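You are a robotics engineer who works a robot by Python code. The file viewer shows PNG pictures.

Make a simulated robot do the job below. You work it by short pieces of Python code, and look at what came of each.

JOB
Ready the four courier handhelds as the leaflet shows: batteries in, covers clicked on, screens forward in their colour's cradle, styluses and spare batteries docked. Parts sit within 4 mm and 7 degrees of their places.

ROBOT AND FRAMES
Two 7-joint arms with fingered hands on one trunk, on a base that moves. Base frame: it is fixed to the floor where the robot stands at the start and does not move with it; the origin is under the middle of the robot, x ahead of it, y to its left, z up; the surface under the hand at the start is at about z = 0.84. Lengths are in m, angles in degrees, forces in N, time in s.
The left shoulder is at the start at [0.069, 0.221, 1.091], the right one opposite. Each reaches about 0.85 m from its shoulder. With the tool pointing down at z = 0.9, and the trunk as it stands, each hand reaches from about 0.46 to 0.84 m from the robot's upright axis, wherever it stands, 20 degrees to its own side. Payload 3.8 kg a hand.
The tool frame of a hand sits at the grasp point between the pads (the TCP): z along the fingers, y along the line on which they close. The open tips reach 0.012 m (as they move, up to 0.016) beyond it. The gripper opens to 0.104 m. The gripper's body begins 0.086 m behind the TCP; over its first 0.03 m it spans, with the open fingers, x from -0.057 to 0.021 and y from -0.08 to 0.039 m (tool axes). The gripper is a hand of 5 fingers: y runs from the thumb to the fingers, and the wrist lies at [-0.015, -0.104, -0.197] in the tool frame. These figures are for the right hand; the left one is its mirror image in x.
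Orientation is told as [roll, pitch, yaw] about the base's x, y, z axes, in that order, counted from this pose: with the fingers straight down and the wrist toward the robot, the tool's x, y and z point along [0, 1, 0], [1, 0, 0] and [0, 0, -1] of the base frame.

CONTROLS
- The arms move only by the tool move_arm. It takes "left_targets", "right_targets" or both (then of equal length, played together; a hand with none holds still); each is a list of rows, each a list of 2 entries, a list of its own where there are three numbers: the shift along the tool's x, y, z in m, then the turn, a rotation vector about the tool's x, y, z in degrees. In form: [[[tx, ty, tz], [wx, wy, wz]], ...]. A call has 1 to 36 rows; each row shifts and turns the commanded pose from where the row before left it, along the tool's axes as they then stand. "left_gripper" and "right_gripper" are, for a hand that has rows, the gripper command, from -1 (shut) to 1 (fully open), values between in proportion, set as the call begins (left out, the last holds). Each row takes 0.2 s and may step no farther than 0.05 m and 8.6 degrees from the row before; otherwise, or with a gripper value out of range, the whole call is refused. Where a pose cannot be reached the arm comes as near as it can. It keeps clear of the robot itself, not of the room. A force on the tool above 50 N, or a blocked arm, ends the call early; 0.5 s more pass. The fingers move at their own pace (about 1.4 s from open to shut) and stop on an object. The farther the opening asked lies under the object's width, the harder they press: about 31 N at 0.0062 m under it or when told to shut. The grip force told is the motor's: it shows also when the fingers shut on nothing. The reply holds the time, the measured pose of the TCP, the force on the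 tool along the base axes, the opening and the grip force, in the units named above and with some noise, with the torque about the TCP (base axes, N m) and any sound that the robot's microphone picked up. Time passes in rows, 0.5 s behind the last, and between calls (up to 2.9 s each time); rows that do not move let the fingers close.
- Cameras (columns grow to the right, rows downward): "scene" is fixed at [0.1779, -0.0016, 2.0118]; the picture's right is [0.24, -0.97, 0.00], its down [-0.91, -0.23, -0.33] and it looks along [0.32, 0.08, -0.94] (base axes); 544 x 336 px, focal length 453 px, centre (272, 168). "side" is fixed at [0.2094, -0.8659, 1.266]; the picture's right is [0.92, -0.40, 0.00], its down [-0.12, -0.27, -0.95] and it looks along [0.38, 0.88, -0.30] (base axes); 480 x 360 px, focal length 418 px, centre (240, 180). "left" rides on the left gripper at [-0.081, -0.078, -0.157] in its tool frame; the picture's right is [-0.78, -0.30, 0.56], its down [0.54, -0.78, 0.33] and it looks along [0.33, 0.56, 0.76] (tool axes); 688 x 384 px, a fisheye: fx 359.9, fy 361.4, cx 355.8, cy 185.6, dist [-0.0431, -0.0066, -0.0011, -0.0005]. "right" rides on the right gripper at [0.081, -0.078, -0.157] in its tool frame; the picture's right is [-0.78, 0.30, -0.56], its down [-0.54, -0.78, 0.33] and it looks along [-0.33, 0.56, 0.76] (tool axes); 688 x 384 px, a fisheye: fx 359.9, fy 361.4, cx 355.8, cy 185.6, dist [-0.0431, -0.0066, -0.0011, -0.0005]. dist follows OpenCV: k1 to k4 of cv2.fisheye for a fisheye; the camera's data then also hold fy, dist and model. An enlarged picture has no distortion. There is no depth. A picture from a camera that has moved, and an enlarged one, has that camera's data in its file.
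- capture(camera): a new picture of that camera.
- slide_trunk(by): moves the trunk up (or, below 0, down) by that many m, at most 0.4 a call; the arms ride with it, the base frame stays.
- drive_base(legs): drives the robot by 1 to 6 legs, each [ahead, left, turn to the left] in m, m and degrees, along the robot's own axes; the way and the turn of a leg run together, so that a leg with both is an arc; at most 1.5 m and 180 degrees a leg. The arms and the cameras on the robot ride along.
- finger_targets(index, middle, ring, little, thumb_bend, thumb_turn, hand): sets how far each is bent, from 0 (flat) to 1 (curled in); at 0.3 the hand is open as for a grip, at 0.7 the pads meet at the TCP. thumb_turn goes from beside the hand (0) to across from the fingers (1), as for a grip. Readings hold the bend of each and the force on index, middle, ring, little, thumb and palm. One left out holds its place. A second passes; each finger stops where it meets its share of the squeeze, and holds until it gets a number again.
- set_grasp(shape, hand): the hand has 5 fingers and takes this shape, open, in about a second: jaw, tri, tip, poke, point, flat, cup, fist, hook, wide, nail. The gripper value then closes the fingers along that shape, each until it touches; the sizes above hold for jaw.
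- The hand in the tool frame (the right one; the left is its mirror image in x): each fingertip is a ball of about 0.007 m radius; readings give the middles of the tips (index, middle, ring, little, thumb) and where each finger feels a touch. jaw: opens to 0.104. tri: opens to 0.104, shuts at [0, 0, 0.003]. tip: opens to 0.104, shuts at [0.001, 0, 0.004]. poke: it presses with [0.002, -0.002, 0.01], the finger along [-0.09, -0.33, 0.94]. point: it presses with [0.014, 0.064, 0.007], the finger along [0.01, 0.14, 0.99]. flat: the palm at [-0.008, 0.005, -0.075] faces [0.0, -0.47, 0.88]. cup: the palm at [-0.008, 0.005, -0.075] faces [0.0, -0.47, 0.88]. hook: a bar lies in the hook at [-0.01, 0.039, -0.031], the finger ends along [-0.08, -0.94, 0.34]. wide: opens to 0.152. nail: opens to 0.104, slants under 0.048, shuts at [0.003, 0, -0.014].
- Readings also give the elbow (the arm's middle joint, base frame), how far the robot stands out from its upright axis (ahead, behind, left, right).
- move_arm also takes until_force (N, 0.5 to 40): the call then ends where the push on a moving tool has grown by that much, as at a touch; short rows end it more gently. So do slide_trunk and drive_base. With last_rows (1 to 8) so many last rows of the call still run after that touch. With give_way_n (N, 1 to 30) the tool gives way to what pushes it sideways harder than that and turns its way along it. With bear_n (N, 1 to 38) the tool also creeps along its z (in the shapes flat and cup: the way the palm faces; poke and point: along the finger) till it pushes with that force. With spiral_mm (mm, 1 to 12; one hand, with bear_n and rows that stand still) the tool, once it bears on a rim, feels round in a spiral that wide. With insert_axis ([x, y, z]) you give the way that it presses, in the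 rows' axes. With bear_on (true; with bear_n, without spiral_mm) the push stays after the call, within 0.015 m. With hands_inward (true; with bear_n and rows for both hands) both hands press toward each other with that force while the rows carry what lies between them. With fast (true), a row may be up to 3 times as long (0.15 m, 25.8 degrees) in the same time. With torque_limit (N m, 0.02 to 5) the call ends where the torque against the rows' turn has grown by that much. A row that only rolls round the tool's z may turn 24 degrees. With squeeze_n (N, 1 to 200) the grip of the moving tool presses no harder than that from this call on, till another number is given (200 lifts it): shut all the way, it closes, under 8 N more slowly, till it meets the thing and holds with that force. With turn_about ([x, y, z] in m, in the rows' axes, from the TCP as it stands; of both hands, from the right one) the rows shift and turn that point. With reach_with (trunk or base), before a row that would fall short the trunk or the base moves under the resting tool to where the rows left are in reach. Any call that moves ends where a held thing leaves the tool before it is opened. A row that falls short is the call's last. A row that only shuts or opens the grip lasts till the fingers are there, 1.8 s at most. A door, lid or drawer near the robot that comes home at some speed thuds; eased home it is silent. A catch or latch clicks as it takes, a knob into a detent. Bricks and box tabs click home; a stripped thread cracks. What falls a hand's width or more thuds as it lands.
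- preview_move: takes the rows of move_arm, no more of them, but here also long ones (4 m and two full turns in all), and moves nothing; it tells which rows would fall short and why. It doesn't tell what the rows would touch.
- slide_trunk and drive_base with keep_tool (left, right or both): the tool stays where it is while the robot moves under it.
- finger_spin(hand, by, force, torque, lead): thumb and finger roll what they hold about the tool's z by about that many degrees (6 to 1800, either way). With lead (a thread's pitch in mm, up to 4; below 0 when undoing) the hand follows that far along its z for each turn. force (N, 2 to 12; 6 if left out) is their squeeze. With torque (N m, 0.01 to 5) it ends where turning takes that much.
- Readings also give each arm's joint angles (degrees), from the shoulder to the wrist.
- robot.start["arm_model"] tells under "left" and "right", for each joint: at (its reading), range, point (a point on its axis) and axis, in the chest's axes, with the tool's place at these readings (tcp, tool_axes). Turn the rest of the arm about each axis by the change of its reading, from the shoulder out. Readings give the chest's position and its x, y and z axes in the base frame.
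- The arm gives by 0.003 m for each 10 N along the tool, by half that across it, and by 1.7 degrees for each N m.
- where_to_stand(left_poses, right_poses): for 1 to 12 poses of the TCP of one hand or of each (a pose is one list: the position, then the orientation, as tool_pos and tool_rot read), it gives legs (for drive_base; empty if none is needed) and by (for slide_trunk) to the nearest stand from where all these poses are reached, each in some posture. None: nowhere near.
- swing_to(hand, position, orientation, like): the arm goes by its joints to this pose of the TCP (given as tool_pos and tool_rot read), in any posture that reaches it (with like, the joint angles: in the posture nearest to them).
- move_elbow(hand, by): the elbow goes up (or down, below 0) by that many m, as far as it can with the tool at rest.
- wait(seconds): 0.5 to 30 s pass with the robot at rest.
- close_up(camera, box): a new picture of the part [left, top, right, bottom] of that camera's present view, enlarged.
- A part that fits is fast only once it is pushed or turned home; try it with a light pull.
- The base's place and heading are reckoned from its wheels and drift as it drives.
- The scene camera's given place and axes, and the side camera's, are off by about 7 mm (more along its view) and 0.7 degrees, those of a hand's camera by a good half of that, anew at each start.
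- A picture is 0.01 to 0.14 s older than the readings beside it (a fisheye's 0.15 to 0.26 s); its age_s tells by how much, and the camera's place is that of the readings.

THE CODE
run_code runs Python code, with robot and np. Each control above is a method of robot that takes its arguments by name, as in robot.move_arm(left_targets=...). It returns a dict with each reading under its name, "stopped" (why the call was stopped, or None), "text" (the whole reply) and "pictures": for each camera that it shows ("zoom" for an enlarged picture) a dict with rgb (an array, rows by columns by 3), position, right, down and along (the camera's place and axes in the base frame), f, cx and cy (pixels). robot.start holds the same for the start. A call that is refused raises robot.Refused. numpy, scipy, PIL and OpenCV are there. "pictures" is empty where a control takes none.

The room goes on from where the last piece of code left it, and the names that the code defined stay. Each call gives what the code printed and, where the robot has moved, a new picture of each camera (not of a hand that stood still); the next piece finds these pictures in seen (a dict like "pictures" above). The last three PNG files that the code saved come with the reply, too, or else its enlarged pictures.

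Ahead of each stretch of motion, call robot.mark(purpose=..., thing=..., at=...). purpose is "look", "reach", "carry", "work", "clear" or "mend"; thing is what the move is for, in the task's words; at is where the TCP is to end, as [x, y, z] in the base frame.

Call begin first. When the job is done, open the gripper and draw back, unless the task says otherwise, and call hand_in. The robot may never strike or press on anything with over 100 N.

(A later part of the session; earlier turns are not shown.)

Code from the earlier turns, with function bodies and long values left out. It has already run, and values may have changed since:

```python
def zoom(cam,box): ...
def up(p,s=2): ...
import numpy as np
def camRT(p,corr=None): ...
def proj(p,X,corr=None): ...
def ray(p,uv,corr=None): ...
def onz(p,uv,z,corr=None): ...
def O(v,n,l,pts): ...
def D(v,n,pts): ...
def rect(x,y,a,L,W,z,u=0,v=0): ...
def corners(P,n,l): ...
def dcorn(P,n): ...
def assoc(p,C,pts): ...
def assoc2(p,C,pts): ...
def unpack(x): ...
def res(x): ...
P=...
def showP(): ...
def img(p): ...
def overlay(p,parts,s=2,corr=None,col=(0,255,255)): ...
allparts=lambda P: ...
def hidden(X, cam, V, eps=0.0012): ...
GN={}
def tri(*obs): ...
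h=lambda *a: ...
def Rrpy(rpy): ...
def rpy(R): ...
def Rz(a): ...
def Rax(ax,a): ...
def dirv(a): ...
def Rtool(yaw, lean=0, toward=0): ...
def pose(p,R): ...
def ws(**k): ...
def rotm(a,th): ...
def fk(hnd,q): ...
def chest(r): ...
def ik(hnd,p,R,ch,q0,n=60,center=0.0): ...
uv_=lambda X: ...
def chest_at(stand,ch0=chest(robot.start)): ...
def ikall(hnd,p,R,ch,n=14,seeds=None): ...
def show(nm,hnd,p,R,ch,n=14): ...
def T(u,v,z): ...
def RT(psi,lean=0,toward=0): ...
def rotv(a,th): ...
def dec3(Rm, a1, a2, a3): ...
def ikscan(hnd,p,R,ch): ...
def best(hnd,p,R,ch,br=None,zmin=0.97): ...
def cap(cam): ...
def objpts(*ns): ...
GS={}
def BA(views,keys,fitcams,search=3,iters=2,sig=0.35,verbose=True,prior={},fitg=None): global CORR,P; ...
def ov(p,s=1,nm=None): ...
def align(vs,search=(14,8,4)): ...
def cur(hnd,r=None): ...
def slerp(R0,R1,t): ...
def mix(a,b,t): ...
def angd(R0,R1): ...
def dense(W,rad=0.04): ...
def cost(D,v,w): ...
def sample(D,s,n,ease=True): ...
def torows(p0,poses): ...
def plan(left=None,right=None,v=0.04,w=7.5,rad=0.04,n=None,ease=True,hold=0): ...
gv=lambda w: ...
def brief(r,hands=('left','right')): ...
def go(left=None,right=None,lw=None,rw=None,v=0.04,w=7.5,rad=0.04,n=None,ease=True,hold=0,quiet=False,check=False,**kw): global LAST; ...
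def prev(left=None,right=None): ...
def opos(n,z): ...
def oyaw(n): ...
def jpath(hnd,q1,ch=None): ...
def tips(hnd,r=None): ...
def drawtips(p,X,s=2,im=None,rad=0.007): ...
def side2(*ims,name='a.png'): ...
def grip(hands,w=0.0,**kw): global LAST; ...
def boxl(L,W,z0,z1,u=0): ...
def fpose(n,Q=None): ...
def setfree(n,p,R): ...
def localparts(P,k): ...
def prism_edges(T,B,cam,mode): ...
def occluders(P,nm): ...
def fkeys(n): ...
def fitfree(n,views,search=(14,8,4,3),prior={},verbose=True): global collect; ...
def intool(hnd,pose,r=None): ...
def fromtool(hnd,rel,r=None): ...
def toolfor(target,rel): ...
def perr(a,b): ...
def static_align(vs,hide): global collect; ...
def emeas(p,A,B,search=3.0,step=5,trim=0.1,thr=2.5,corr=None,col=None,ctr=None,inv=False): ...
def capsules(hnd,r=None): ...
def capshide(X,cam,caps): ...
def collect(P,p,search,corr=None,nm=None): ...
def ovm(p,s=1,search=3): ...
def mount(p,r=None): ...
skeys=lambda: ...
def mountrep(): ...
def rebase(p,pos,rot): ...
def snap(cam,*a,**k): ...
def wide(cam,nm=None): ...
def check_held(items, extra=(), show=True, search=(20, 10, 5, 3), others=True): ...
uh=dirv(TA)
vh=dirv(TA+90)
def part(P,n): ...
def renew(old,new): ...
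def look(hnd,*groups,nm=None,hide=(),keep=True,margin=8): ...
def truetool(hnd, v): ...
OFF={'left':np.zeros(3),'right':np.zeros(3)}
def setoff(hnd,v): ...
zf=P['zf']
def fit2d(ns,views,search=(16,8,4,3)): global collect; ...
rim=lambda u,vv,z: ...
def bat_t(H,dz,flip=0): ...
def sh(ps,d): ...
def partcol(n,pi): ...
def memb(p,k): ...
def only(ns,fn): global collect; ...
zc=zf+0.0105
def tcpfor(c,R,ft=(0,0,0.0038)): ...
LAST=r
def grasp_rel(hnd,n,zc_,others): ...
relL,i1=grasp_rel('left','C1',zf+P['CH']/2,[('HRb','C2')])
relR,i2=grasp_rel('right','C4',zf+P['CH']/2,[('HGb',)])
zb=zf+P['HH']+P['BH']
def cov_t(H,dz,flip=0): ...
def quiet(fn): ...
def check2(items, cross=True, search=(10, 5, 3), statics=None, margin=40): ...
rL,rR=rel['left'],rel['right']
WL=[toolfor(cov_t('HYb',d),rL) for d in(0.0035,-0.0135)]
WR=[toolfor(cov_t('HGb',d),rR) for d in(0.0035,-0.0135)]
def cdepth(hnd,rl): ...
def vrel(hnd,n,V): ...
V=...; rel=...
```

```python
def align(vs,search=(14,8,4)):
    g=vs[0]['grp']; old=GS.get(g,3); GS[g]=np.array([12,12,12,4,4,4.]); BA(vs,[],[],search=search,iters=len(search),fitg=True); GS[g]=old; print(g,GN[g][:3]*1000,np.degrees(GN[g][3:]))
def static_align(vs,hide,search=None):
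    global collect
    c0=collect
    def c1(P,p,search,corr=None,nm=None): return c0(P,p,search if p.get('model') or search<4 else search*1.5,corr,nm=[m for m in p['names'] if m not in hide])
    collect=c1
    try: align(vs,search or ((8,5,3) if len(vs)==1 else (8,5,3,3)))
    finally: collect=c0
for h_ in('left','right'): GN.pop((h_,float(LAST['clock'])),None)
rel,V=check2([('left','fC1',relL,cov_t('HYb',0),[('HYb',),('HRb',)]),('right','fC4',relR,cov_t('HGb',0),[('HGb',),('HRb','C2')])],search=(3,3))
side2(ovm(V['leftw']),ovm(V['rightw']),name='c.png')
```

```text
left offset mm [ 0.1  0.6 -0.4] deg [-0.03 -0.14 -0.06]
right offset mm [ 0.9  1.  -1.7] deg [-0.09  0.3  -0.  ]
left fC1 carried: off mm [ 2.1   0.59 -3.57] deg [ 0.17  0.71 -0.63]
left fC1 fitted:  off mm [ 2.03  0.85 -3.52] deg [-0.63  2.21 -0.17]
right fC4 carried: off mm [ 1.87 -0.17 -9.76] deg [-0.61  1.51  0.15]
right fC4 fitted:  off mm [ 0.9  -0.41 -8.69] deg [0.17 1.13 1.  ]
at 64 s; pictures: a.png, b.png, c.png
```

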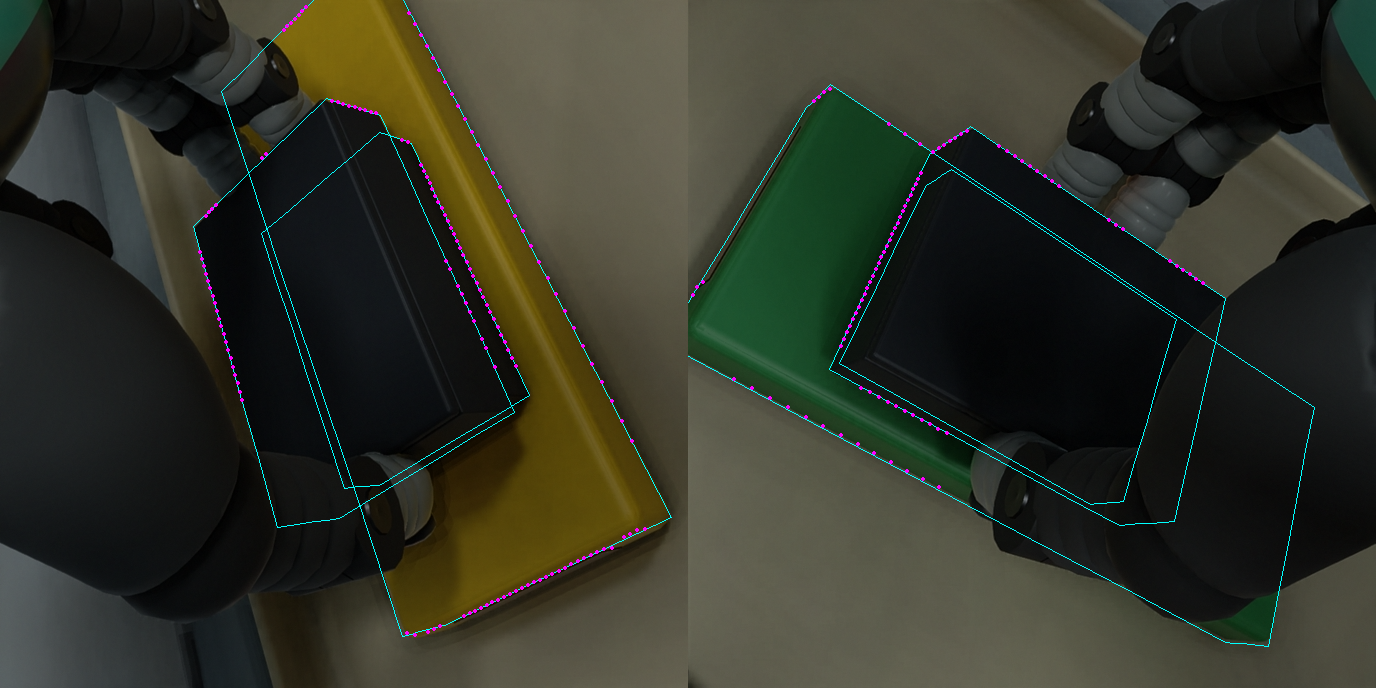

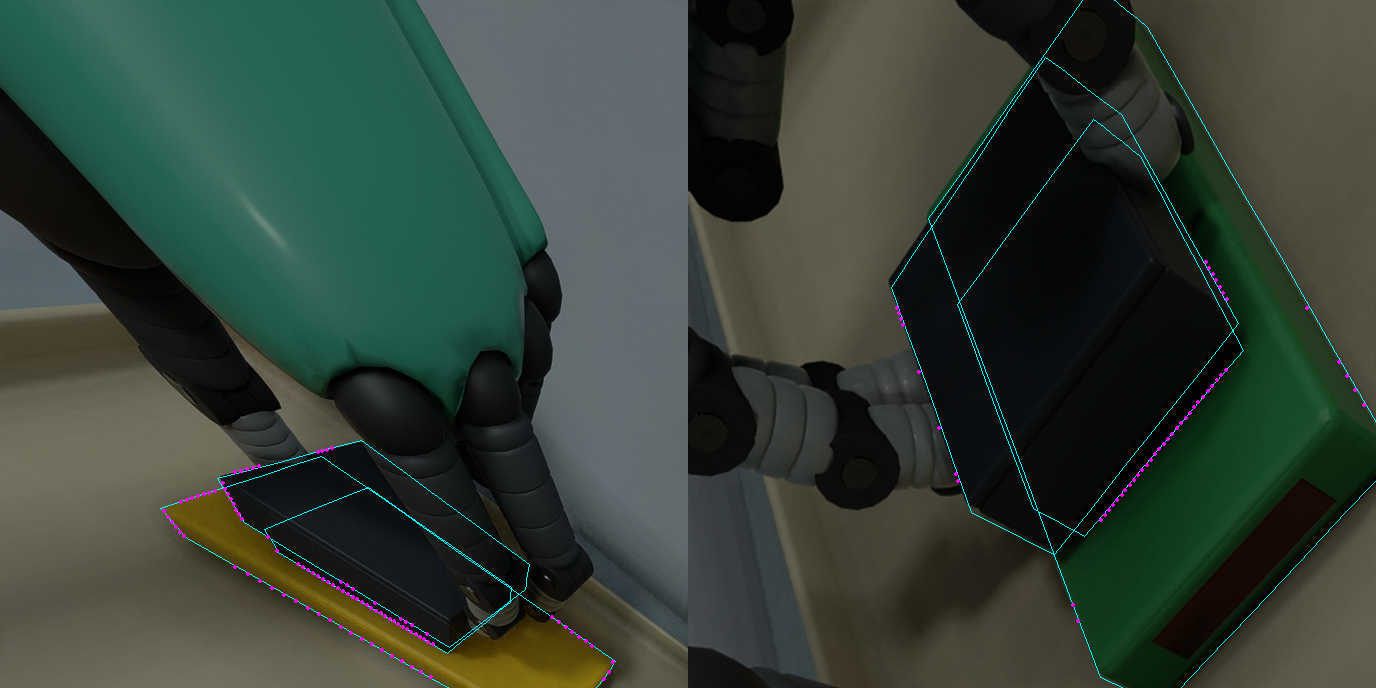

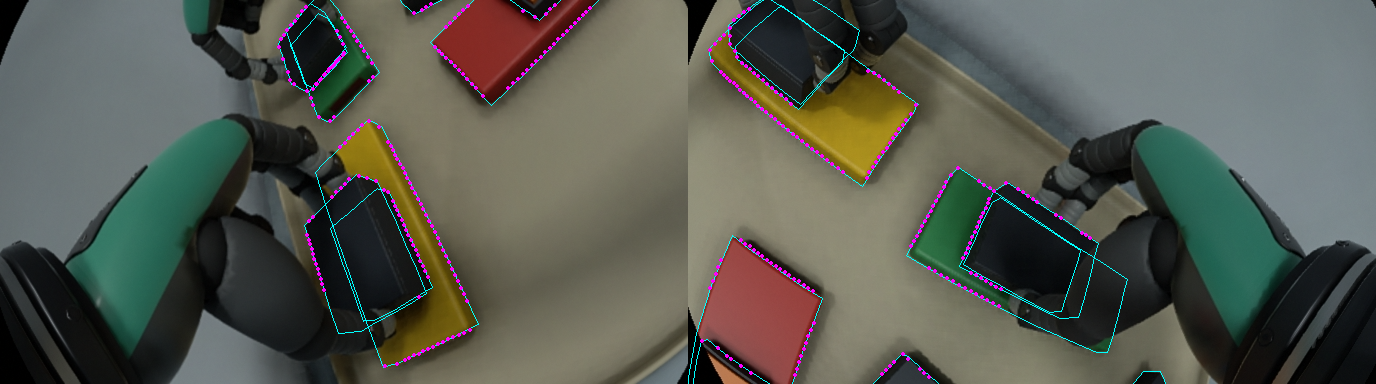

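```python
p,R=cur('left'); d=-0.0015*uh-0.0006*vh
robot.mark(purpose='mend',thing='cover onto the yellow handheld',at=(p+d-[0,0,0.011]).tolist())
r=go(left=[(p+d*0.3+[0,0,0.002],R),(p+d+[0,0,0.002],R),(p+d-[0,0,0.0095],R)],v=0.0018,rad=0.0003,until_force=5)
print(cdepth('left',rL),(cur('left')[0]-p)*1000)
```

```text
t 66.3 stopped: stopped in row 8 (left hand): the force on the tool changed by as much as was asked; the commanded pose now lies on the row's line, as far along as the tool got
  left [0.7149, 0.5348, 0.8825] [9.9, 0.8, -77.9] F [0.6, -0.7, -0.4] T [0.02, 0.04, -0.01] w 0.0595 g 19.7 ff [10.0, 10.0, 0.0, 0.0, 20.1, 0.1] q [97, 26, -77, 36, 114, -79, -87]
  >> left joints allow a turn about the tool's z of: [0.0, -200.0] / stopped in row 8 (left hand): the force on the tool changed by as much as was asked; the commanded pose now lies on the row's line, as far along as the tool got
-6.4 [-1.8 -1.4 -4.5]
at 66 s; pictures: scene, left, side
```

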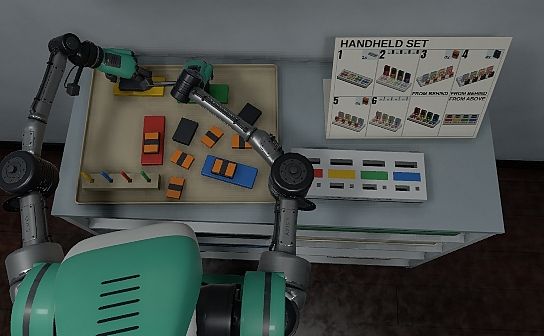

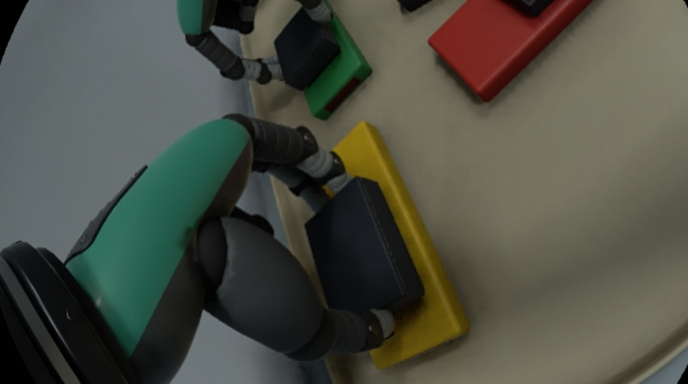

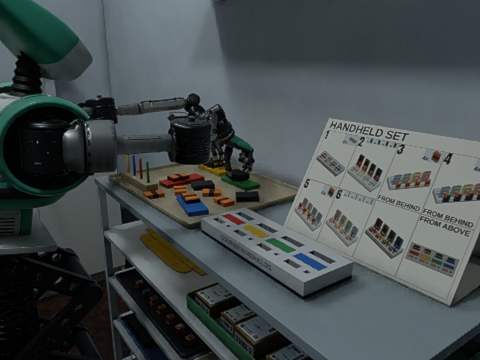

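```python
p,R=cur('right')
robot.mark(purpose='work',thing='cover of the green handheld, pressed home',at=(p-[0,0,0.005]).tolist())
r=go(right=[(p-[0,0,0.012],R)],v=0.0015,ease=False,until_force=18)
print(cdepth('right',rR),r.get('right_touch'))
```

```text
t 68.3 stopped: None
  right [0.7379, 0.3511, 0.8746] [-0.6, -0.2, 12.6] F [0.4, -1.3, 9.6] T [0.0, 0.03, -0.04] w 0.0409 g 20.3 ff [9.2, 11.3, 0.1, 0.0, 20.9, 0.1] q [97, 11, -85, 66, 53, -70, 58]
  >> right joints allow a turn about the tool's z of: [50.0, -70.0] / heard: snap
-15.6 [[0.008, 0.0231, 0.0035], [-0.0076, 0.0225, 0.0038], None, None, [0.0, -0.0256, 0.0028]]
at 68 s; pictures: scene, right, side
```

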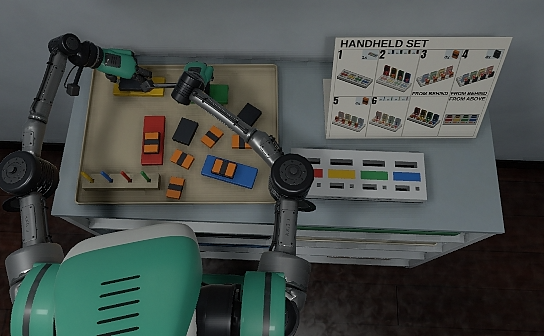

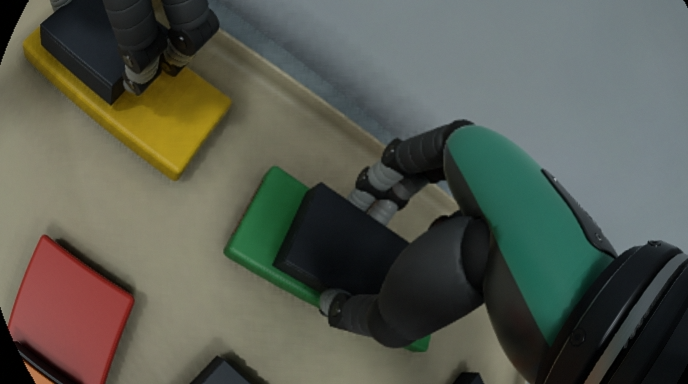

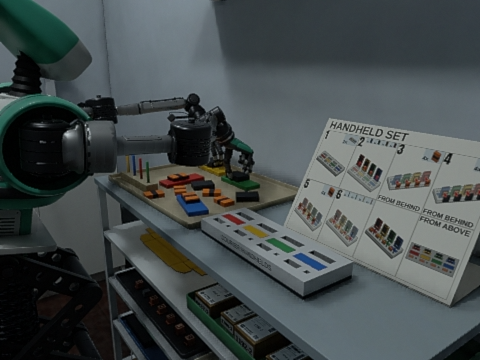

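```python
p,R=cur('left')
robot.mark(purpose='work',thing='cover of the yellow handheld, pressed home',at=(p-[0,0,0.008]).tolist())
r=go(left=[(p-[0,0,0.014],R)],v=0.0017,ease=False,until_force=18)
print(cdepth('left',rL),r.get('left_touch'))
```

```text
t 70.3 stopped: None
  left [0.714, 0.5359, 0.8767] [10.3, 0.5, -78.0] F [1.5, 1.2, 7.1] T [-0.05, -0.04, 0.02] w 0.0594 g 19.9 ff [9.5, 9.9, 0.0, 0.0, 21.0, 0.0] q [96, 26, -77, 36, 114, -78, -88]
  >> left joints allow a turn about the tool's z of: [0.0, -190.0] / heard: snap
-12.1 [[-0.0094, 0.0332, 0.0041], [0.0093, 0.033, 0.0034], None, None, [-0.0013, -0.0355, 0.0027]]
at 70 s; pictures: scene, left, side
```

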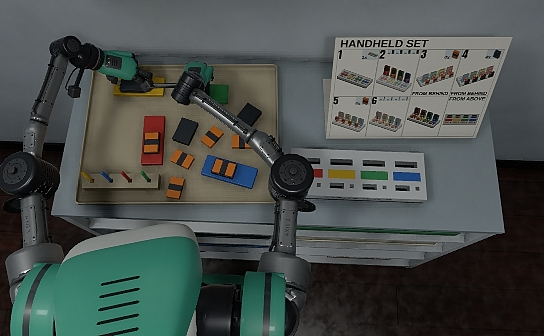

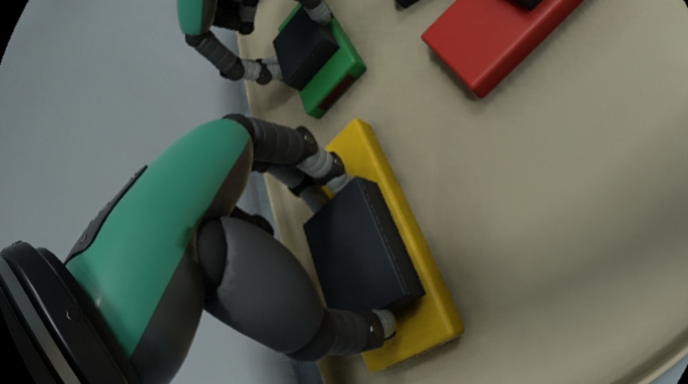

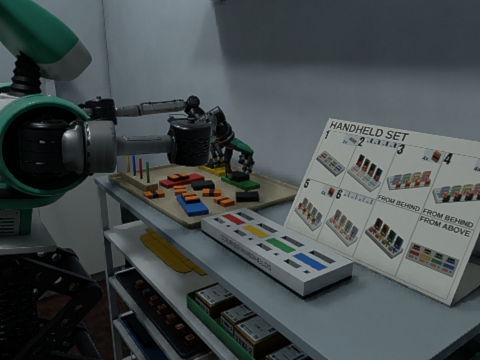

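```python
b1=snap('left',objpts('HYb'),margin=10); b2=snap('right',objpts('HGb'),margin=10)
zl0=cur('left')[0][2]; zr0=cur('right')[0][2]
robot.mark(purpose='work',thing='covers of the yellow and green handhelds, light pull',at=(cur('left')[0]+[0,0,0.004]).tolist())
r=go(left=[sh(cur('left'),[0,0,0.0105])],right=[sh(cur('right'),[0,0,0.0095])],v=0.005,hold=2)
print((cur('left')[0][2]-zl0)*1000,(cur('right')[0][2]-zr0)*1000)
a1=snap('left',objpts('HYb'),margin=10); a2=snap('right',objpts('HGb'),margin=10)
side2(up(b1,1),up(a1,1)); side2(up(b2,1),up(a2,1),name='b.png')
```

```text
t 71.6 stopped: None
  left [0.7151, 0.5349, 0.8814] [9.9, 0.8, -78.0] F [-0.7, -0.2, -1.1] T [0.02, 0.03, -0.01] w 0.0595 g 19.8 ff [10.2, 9.2, 0.0, 0.0, 19.4, 0.0] q [97, 26, -77, 36, 113, -78, -87]
  right [0.7383, 0.3513, 0.8777] [-0.5, 0.1, 12.7] F [0.2, 0.7, -3.0] T [0.04, 0.01, 0.0] w 0.0403 g 19.6 ff [8.4, 10.4, 0.0, 0.0, 18.9, 0.1] q [98, 11, -85, 66, 54, -71, 58]
  >> left joints allow a turn about the tool's z of: [0.0, -190.0] / right joints allow a turn about the tool's z of: [50.0, -70.0]
4.6999999999999265 2.9000000000000137
at 72 s; pictures: scene, right, left, side, a.png, b.png
```

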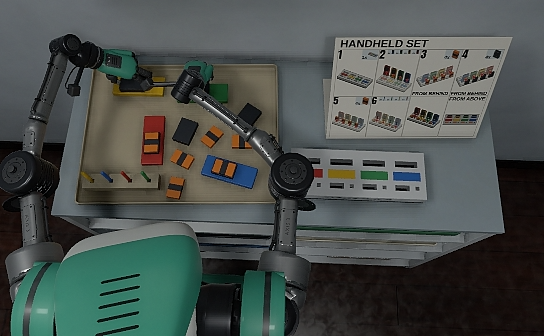

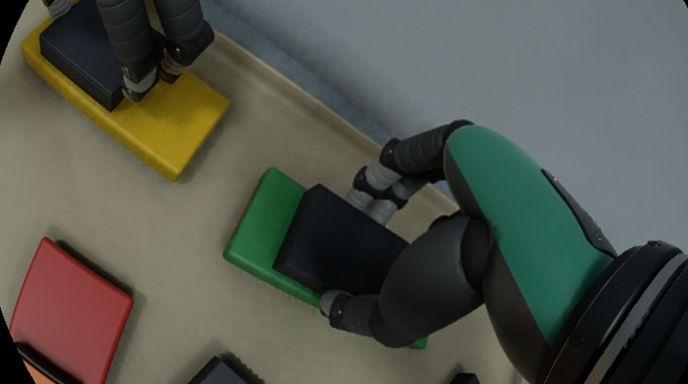

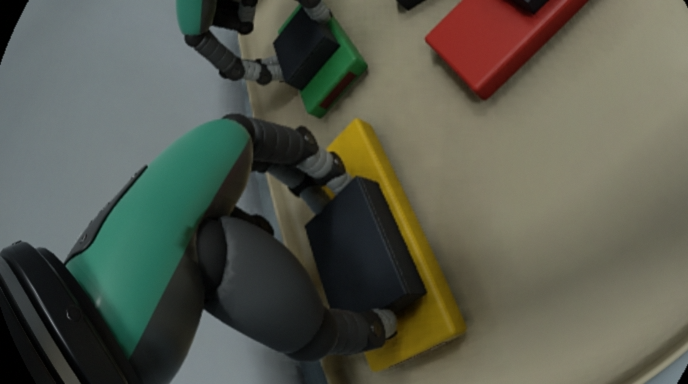

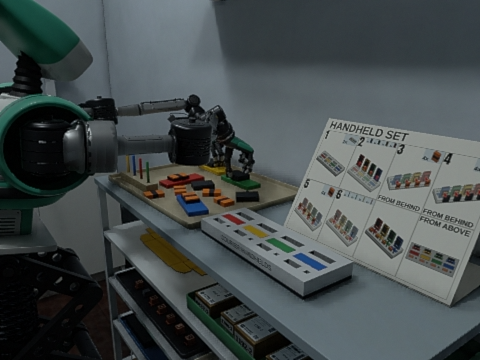

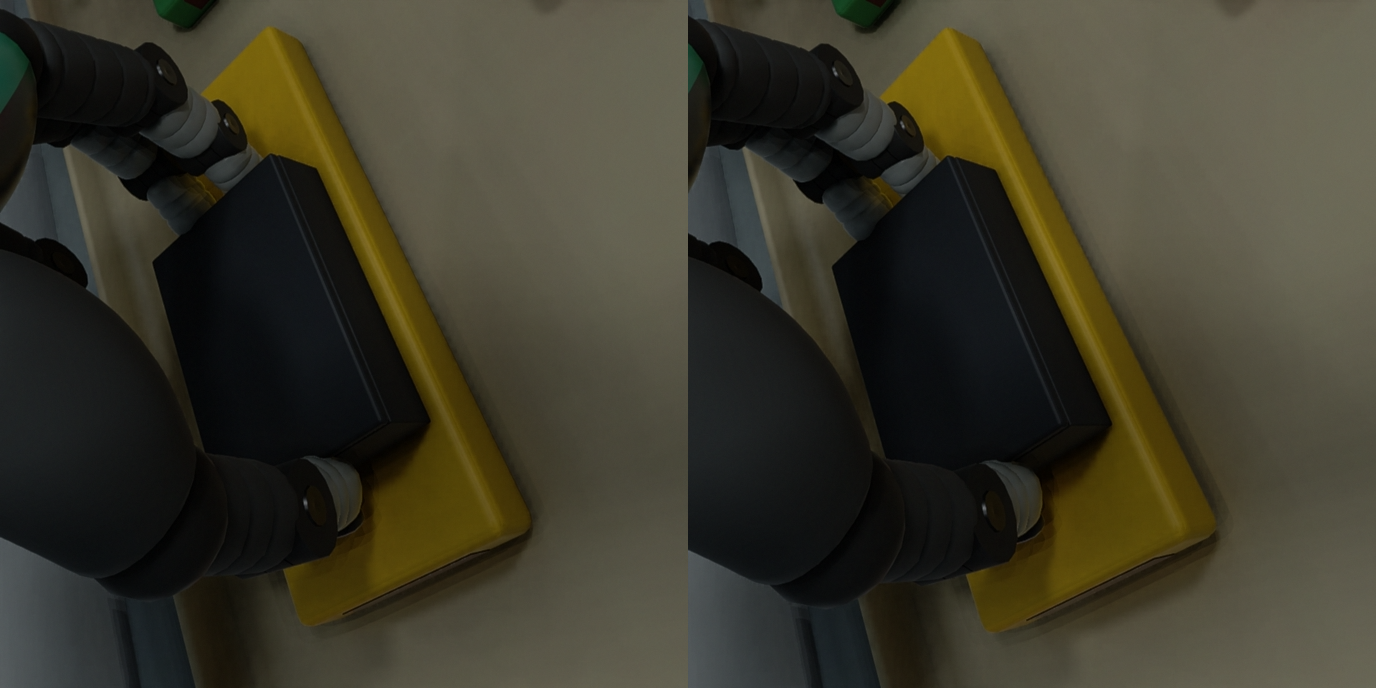

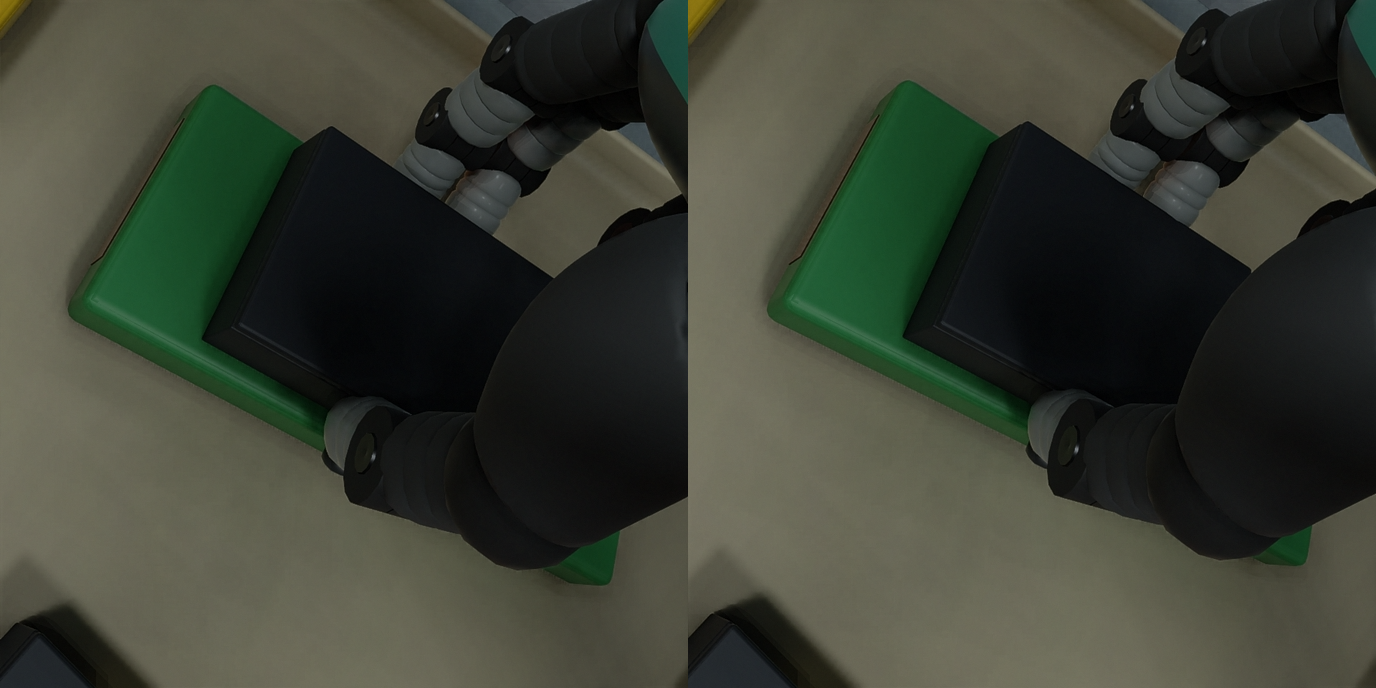

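```python
robot.mark(purpose='clear',thing='covers of the yellow and green handhelds',at=(cur('left')[0]+[0,0,0.03]).tolist())
r=go(left=[sh(cur('left'),[0,0,-0.004])],right=[sh(cur('right'),[0,0,-0.003])],v=0.004,quiet=True)
r=grip(['left','right'],{'left':0.082,'right':0.062})
renew('HYb','HYc'); renew('HGb','HGc')
RC2=Rtool(oyaw('C2')-270); RC3=Rtool(oyaw('C3')-90)
pC2=tcpfor(opos('C2',zc),RC2); pC3=tcpfor(opos('C3',zc),RC3)
WL=[sh(cur('left'),[0,0,0.04]),(pC2+[0,0,0.06],RC2),(pC2+[0,0,0.03],RC2)]
WR=[sh(cur('right'),[0,0,0.04]),(pC3+[0,0,0.06],RC3),(pC3+[0,0,0.03],RC3)]
pr=prev(left=WL+[(pC2,RC2),(opos('HRb',0.9),Rtool(oyaw('HRb')-270)),(opos('HRb',0.87),Rtool(oyaw('HRb')-270))],right=WR+[(pC3,RC3),(opos('HBb',0.9),Rtool(oyaw('HBb')-90)),(opos('HBb',0.87),Rtool(oyaw('HBb')-90))])
if 'every row' in pr['text']:
    robot.mark(purpose='reach',thing='covers for the red and blue handhelds',at=pC2.tolist())
    r=go(left=WL,right=WR,rad=0.025)
```

```text
t 74.3 stopped: None
  left [0.7148, 0.5358, 0.8768] [9.9, 0.7, -77.9] F [0.1, 0.2, 0.6] T [0.0, -0.02, -0.01] w 0.0826 g 0.0 ff [0.0, 0.1, 0.1, 0.0, 0.0, 0.0] q [96, 26, -76, 36, 113, -78, -87]
  right [0.7375, 0.3511, 0.8769] [-0.6, 0.1, 12.7] F [-0.7, -1.3, 0.0] T [0.04, 0.03, 0.02] w 0.0613 g 0.1 ff [0.1, 0.0, 0.1, 0.0, 0.1, 0.0] q [97, 11, -85, 66, 53, -71, 58]
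  >> left joints allow a turn about the tool's z of: [0.0, -200.0] / right joints allow a turn about the tool's z of: [50.0, -70.0]
every row is in reach
left fingertips at the last pose, as now bent (base frame): [[0.559, 0.378, 0.866], [0.576, 0.383, 0.866], [0.577, 0.44, 0.925], [0.589, 0.444, 0.932], [0.542, 0.475, 0.867]]
right fingertips at the last pose, as now bent (base frame): [[0.57, 0.221, 0.865], [0.569, 0.203, 0.865], [0.522, 0.189, 0.926], [0.522, 0.177, 0.931], [0.493, 0.216, 0.867]]
t 76.8 stopped: None
  left [0.6139, 0.3515, 0.8898] [0.1, 0.1, -97.1] F [0.2, 0.0, -0.1] T [-0.03, 0.04, -0.02] w 0.0826 g 0.0 ff [0.1, 0.0, 0.0, 0.0, 0.1, 0.0] q [95, 28, -79, 70, 116, -81, -68]
  right [0.7002, 0.1914, 0.8888] [0.1, -0.2, 68.7] F [0.4, 0.4, -0.3] T [0.02, 0.0, -0.01] w 0.0613 g 0.0 ff [0.0, 0.0, 0.0, 0.0, 0.0, 0.0] q [89, 45, -72, 85, 93, -62, -21]
  >> left joints allow a turn about the tool's z of: [50.0, -250.0] / right joints allow a turn about the tool's z of: [180.0, -70.0]
at 77 s; pictures: scene, right, left, side
```

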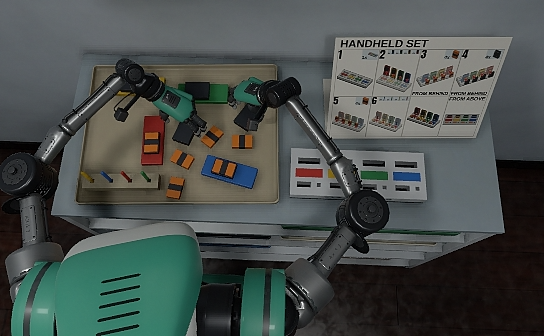

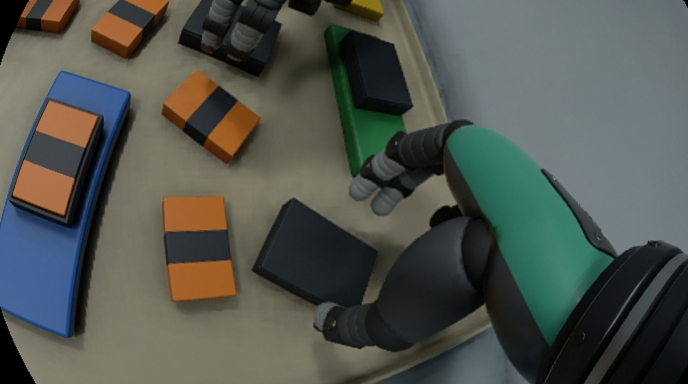

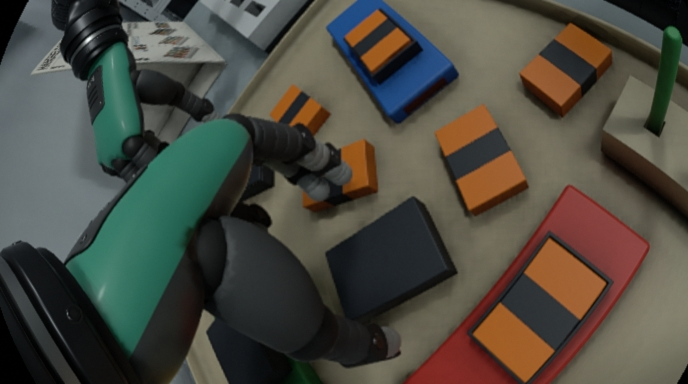

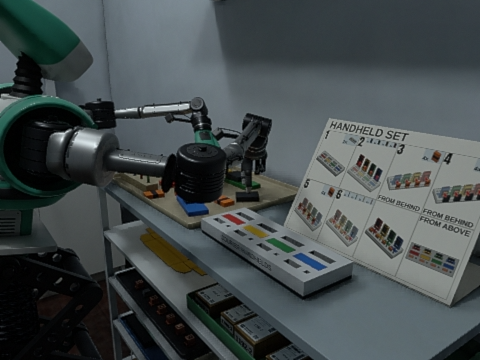

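```python
vl=look('left',('C2','B7'),('HRb',),('HBb','B8'),hide=['HYc','HGc']); setoff('left',vl[0])
vr=look('right',('C3','B5','B4'),('HBb',),('HGc',),hide=['HYc','HGc']); setoff('right',vr[0])
side2(ovm(vl[0]),ovm(vr[0])); side2(ovm(vl[1]),ovm(vr[2]),name='b.png')
robot.mark(purpose='reach',thing='covers for the red and blue handhelds',at=pC2.tolist())
r=go(left=[(pC2-OFF['left']+[0,0,0.02],RC2),(pC2-OFF['left'],RC2)],right=[(pC3-OFF['right']+[0,0,0.02],RC3),(pC3-OFF['right'],RC3)],lw=0.058,v=0.0065,rad=0.005)
r=grip(['left','right'],0,squeeze_n=20)
```

```text
it 3 n 1647 median px 0.297 inl 0.86
('left', 76.8) [-2.4301  2.3842  0.8183] [ 0.2456  0.1111 -0.2037]
left offset mm [ 2.7 -0.2 -0.2] deg [-0.16  0.3  -0.02]
it 3 n 1019 median px 0.279 inl 0.84
('right', 76.8) [ 1.6188 -1.5872 -0.0706] [-0.0134  0.056  -0.0333]
right offset mm [1.2 1.4 1.6] deg [-0.02 -0.06 -0.  ]
t 78.7 stopped: None
  left [0.6133, 0.3518, 0.8608] [0.1, 0.0, -97.0] F [-0.1, 0.8, 0.0] T [0.03, -0.01, -0.02] w 0.0571 g 0.0 ff [0.1, 0.0, 0.0, 0.0, 0.0, 0.0] q [92, 28, -80, 70, 114, -79, -70]
  right [0.6997, 0.1943, 0.8603] [-0.1, 0.3, 68.6] F [0.9, -0.5, -0.6] T [0.01, 0.0, 0.02] w 0.0613 g 0.1 ff [0.0, 0.1, 0.0, 0.0, 0.1, 0.0] q [87, 44, -73, 85, 91, -60, -22]
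  >> left joints allow a turn about the tool's z of: [60.0, -240.0] / right joints allow a turn about the tool's z of: [180.0, -70.0]
t 80.2 stopped: None
  left [0.6133, 0.3519, 0.8608] [0.1, 0.0, -97.0] F [-0.3, 0.9, -0.5] T [0.01, 0.0, -0.04] w 0.0413 g 20.4 ff [9.7, 9.2, 0.0, 0.0, 18.7, 0.0] q [92, 28, -80, 70, 114, -79, -70]
  right [0.6992, 0.1941, 0.8598] [-0.1, 0.3, 68.6] F [-0.7, 0.4, 0.0] T [0.0, 0.0, -0.01] w 0.0414 g 20.1 ff [9.7, 9.7, 0.0, 0.1, 19.4, 0.1] q [87, 45, -73, 85, 91, -60, -22]
  >> left joints allow a turn about the tool's z of: [60.0, -240.0] / right joints allow a turn about the tool's z of: [180.0, -70.0]
at 80 s; pictures: scene, right, left, side, a.png, b.png
```

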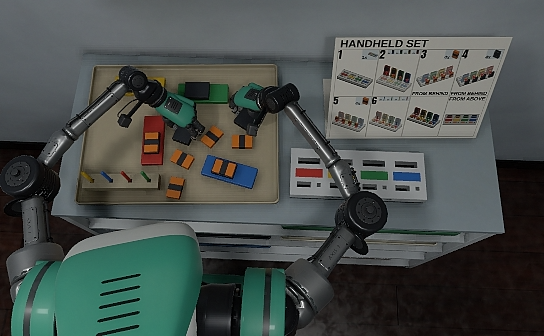

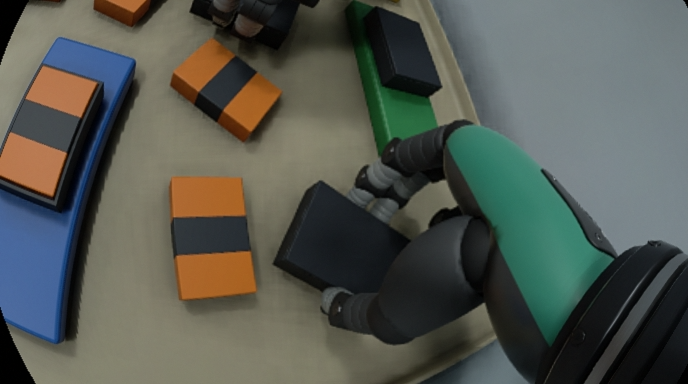

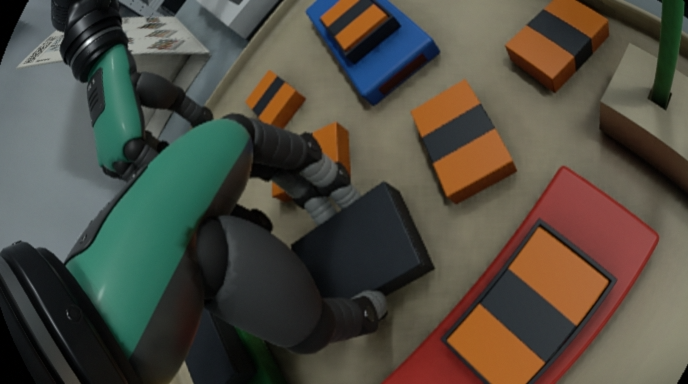

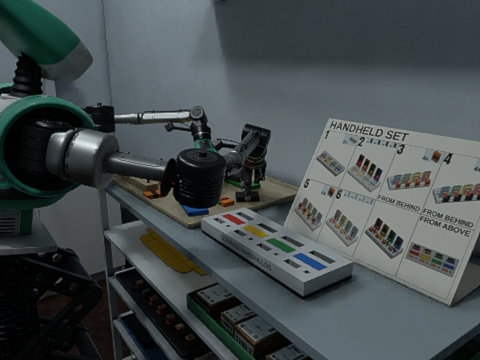

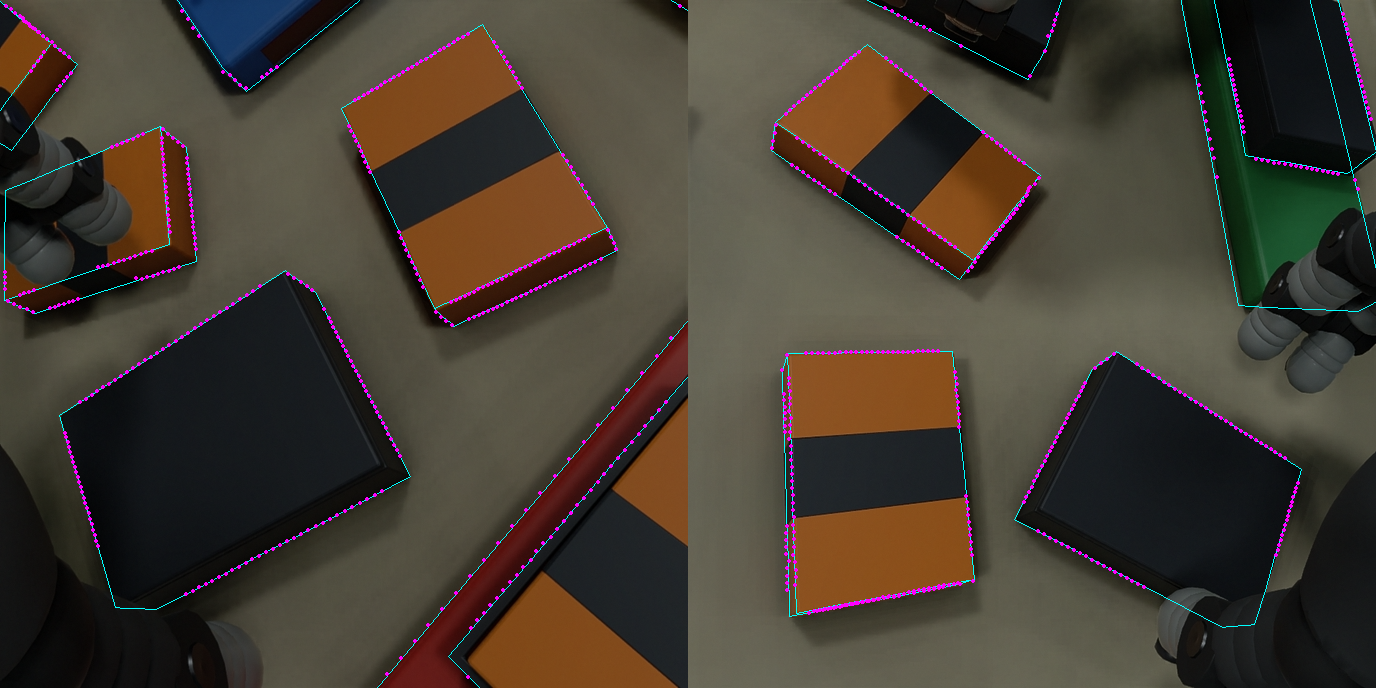

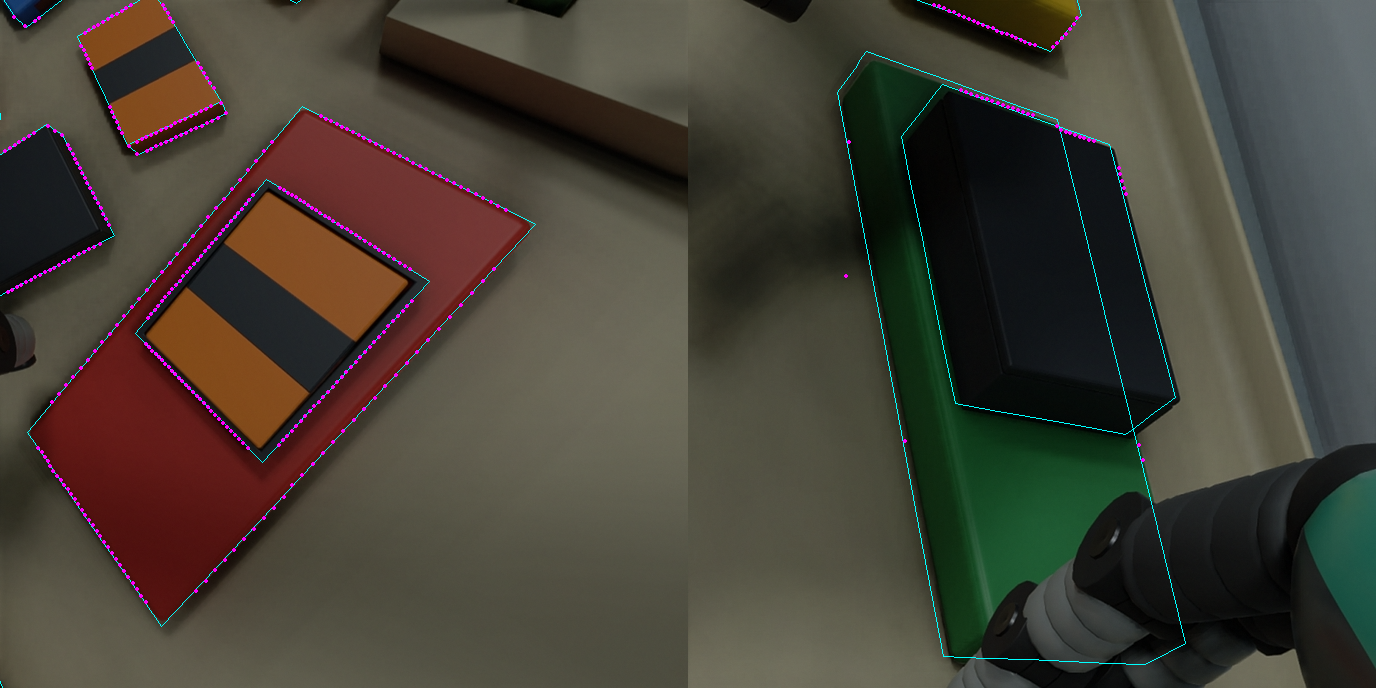

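```python
vs=[snap('scene',objpts('HYc'),minsz=80),snap('scene',objpts('HGc'),minsz=80)]
fit2d(['HYc','HGc'],vs+vr[2:],search=(6,3))
relL,i1=grasp_rel('left','C2',zf+P['CH']/2,[('HRb',),('HBb','B8')]); relR,i2=grasp_rel('right','C3',zf+P['CH']/2,[('HBb',),('B4','B5')]); side2(i1,i2)
print(relL[0],relR[0])
```

```text
it 1 n 344 median px 0.194 inl 0.83
HYc uv [0.8263 0.3458] psi 87.47
HGc uv [0.8017 0.1606] psi 88.51
it 3 n 1076 median px 0.283 inl 0.84
('left', 80.2) [-0.9741  0.9612  0.5357] [ 0.2242  0.1347 -0.1175]
left offset mm [ 0.7 -0.4 -0.3] deg [-0.11  0.25 -0.08]
it 2 n 60 median px 0.224 inl 0.90
C2g uv [0.6825 0.1903] psi 159.08
  was [0.6825 0.1905] 159.01
it 3 n 1004 median px 0.308 inl 0.84
('right', 80.2) [-0.7494  1.664   1.1767] [ 0.026   0.1565 -0.0628]
right offset mm [ 0.8 -1.  -1.5] deg [ 0.02 -0.17  0.01]
it 2 n 80 median px 0.138 inl 0.85
C3g uv [0.726  0.0172] psi 144.79
  was [0.7259 0.0171] 144.5
[0.0017 0.0005 0.0063] [0.0002 0.0004 0.0041]
at 80 s; pictures: a.png
```

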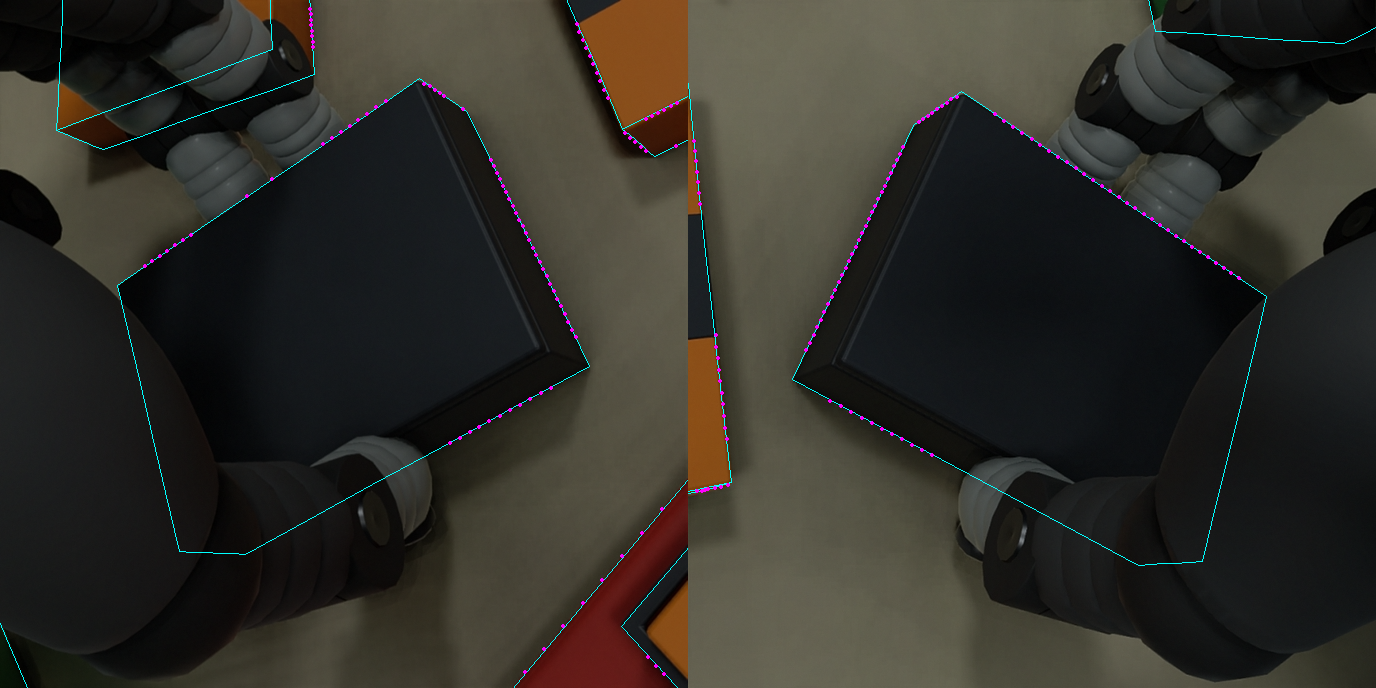

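```python
tl=toolfor(cov_t('HRb',0.003),relL); tr=toolfor(cov_t('HBb',0.003),relR)
pl,Rl=cur('left'); pr_,Rr=cur('right')
WL=[(np.r_[pl[:2],tl[0][2]+0.012],Rl),sh(tl,[0,0,0.012]),tl]; WR=[(np.r_[pr_[:2],tr[0][2]+0.012],Rr),sh(tr,[0,0,0.012]),tr]
pr=prev(left=WL,right=WR); print(rpy(tl[1]),rpy(tr[1]))
assert 'every row' in pr['text']
robot.mark(purpose='carry',thing='covers onto the red and blue handhelds',at=tl[0].tolist())
r=go(left=WL,right=WR,v=0.03,rad=0.012,hold=1)
```

```text
every row is in reach
left fingertips at the last pose, as now bent (base frame): [[0.553, 0.396, 0.889], [0.57, 0.401, 0.888], [0.577, 0.439, 0.953], [0.587, 0.443, 0.959], [0.546, 0.454, 0.889]]
right fingertips at the last pose, as now bent (base frame): [[0.56, 0.221, 0.886], [0.559, 0.204, 0.886], [0.522, 0.189, 0.95], [0.522, 0.178, 0.956], [0.502, 0.215, 0.887]]
[ -0.1368  -0.1405 -75.1362] [-0.2486  0.2169 -3.2788]
t 83.2 stopped: None
  left [0.5548, 0.425, 0.8918] [-0.3, -0.1, -74.9] F [0.5, -0.8, -0.7] T [0.0, 0.01, -0.02] w 0.0414 g 20.1 ff [9.1, 9.1, 0.1, 0.0, 18.3, 0.0] q [94, 53, -80, 98, 112, -68, -47]
  right [0.5293, 0.2128, 0.8904] [0.0, 0.5, -3.0] F [0.7, 0.9, 0.0] T [-0.01, -0.02, -0.02] w 0.0402 g 19.8 ff [10.5, 9.3, 0.0, 0.1, 19.7, 0.0] q [93, 41, -82, 130, 50, -103, 97]
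  >> left joints allow a turn about the tool's z of: [130.0, -200.0] / right joints allow a turn about the tool's z of: [80.0, -260.0]
at 83 s; pictures: scene, right, left, side
```

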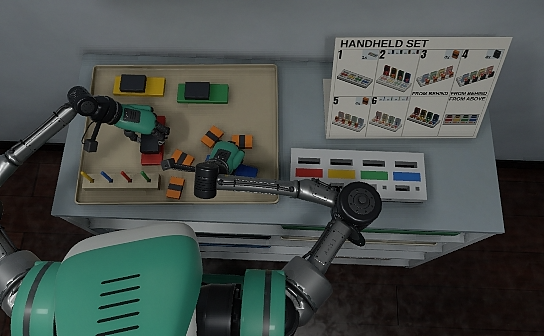

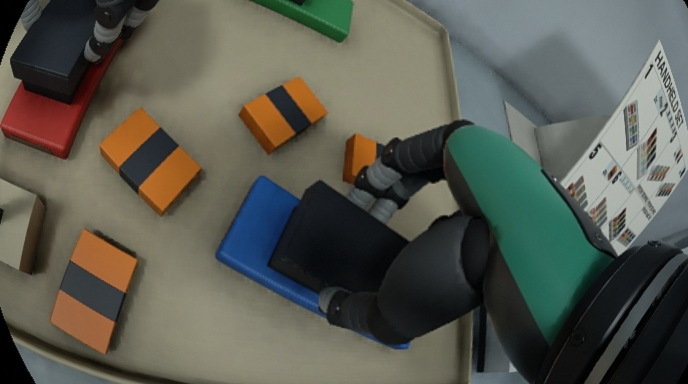

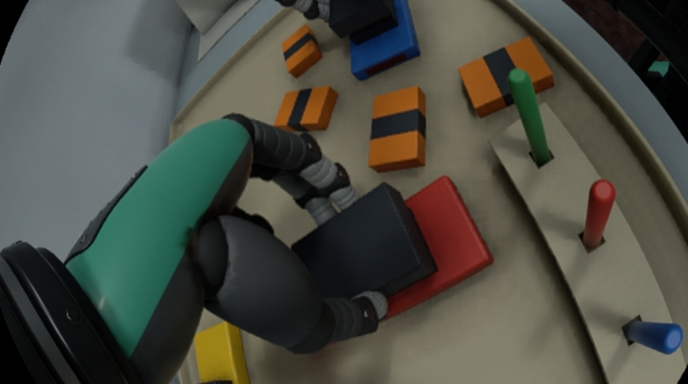

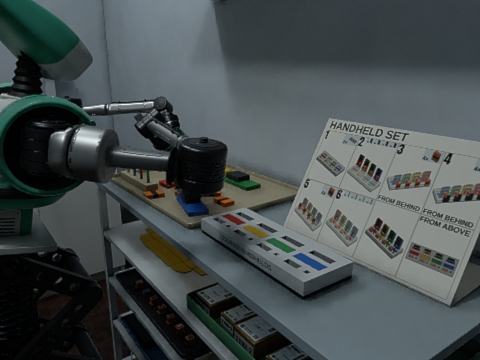

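```python
rel,V=check2([('left','fC2',relL,cov_t('HRb',0),[('HRb',),('B7','B8','B4')]),('right','fC3',relR,cov_t('HBb',0),[('HBb',),('B7','B8','B4')])],search=(3,3))
```

```text
left offset mm [-0.2  1.   1.5] deg [ 0.06 -0.1   0.16]
right offset mm [ 2.3 -0.2  2.5] deg [-0.06 -0.27  0.07]
left fC2 carried: off mm [ 0.53 -0.37  3.34] deg [0.05 0.07 0.4 ]
left fC2 fitted:  off mm [0.5  0.07 3.45] deg [ 0.43 -0.21  0.7 ]
right fC3 carried: off mm [ 0.98 -1.2   5.14] deg [0.2  0.   0.35]
right fC3 fitted:  off mm [ 0.71 -0.59  4.84] deg [ 0.7   0.11 -0.28]
at 83 s; pictures: a.png, b.png, c.png
```

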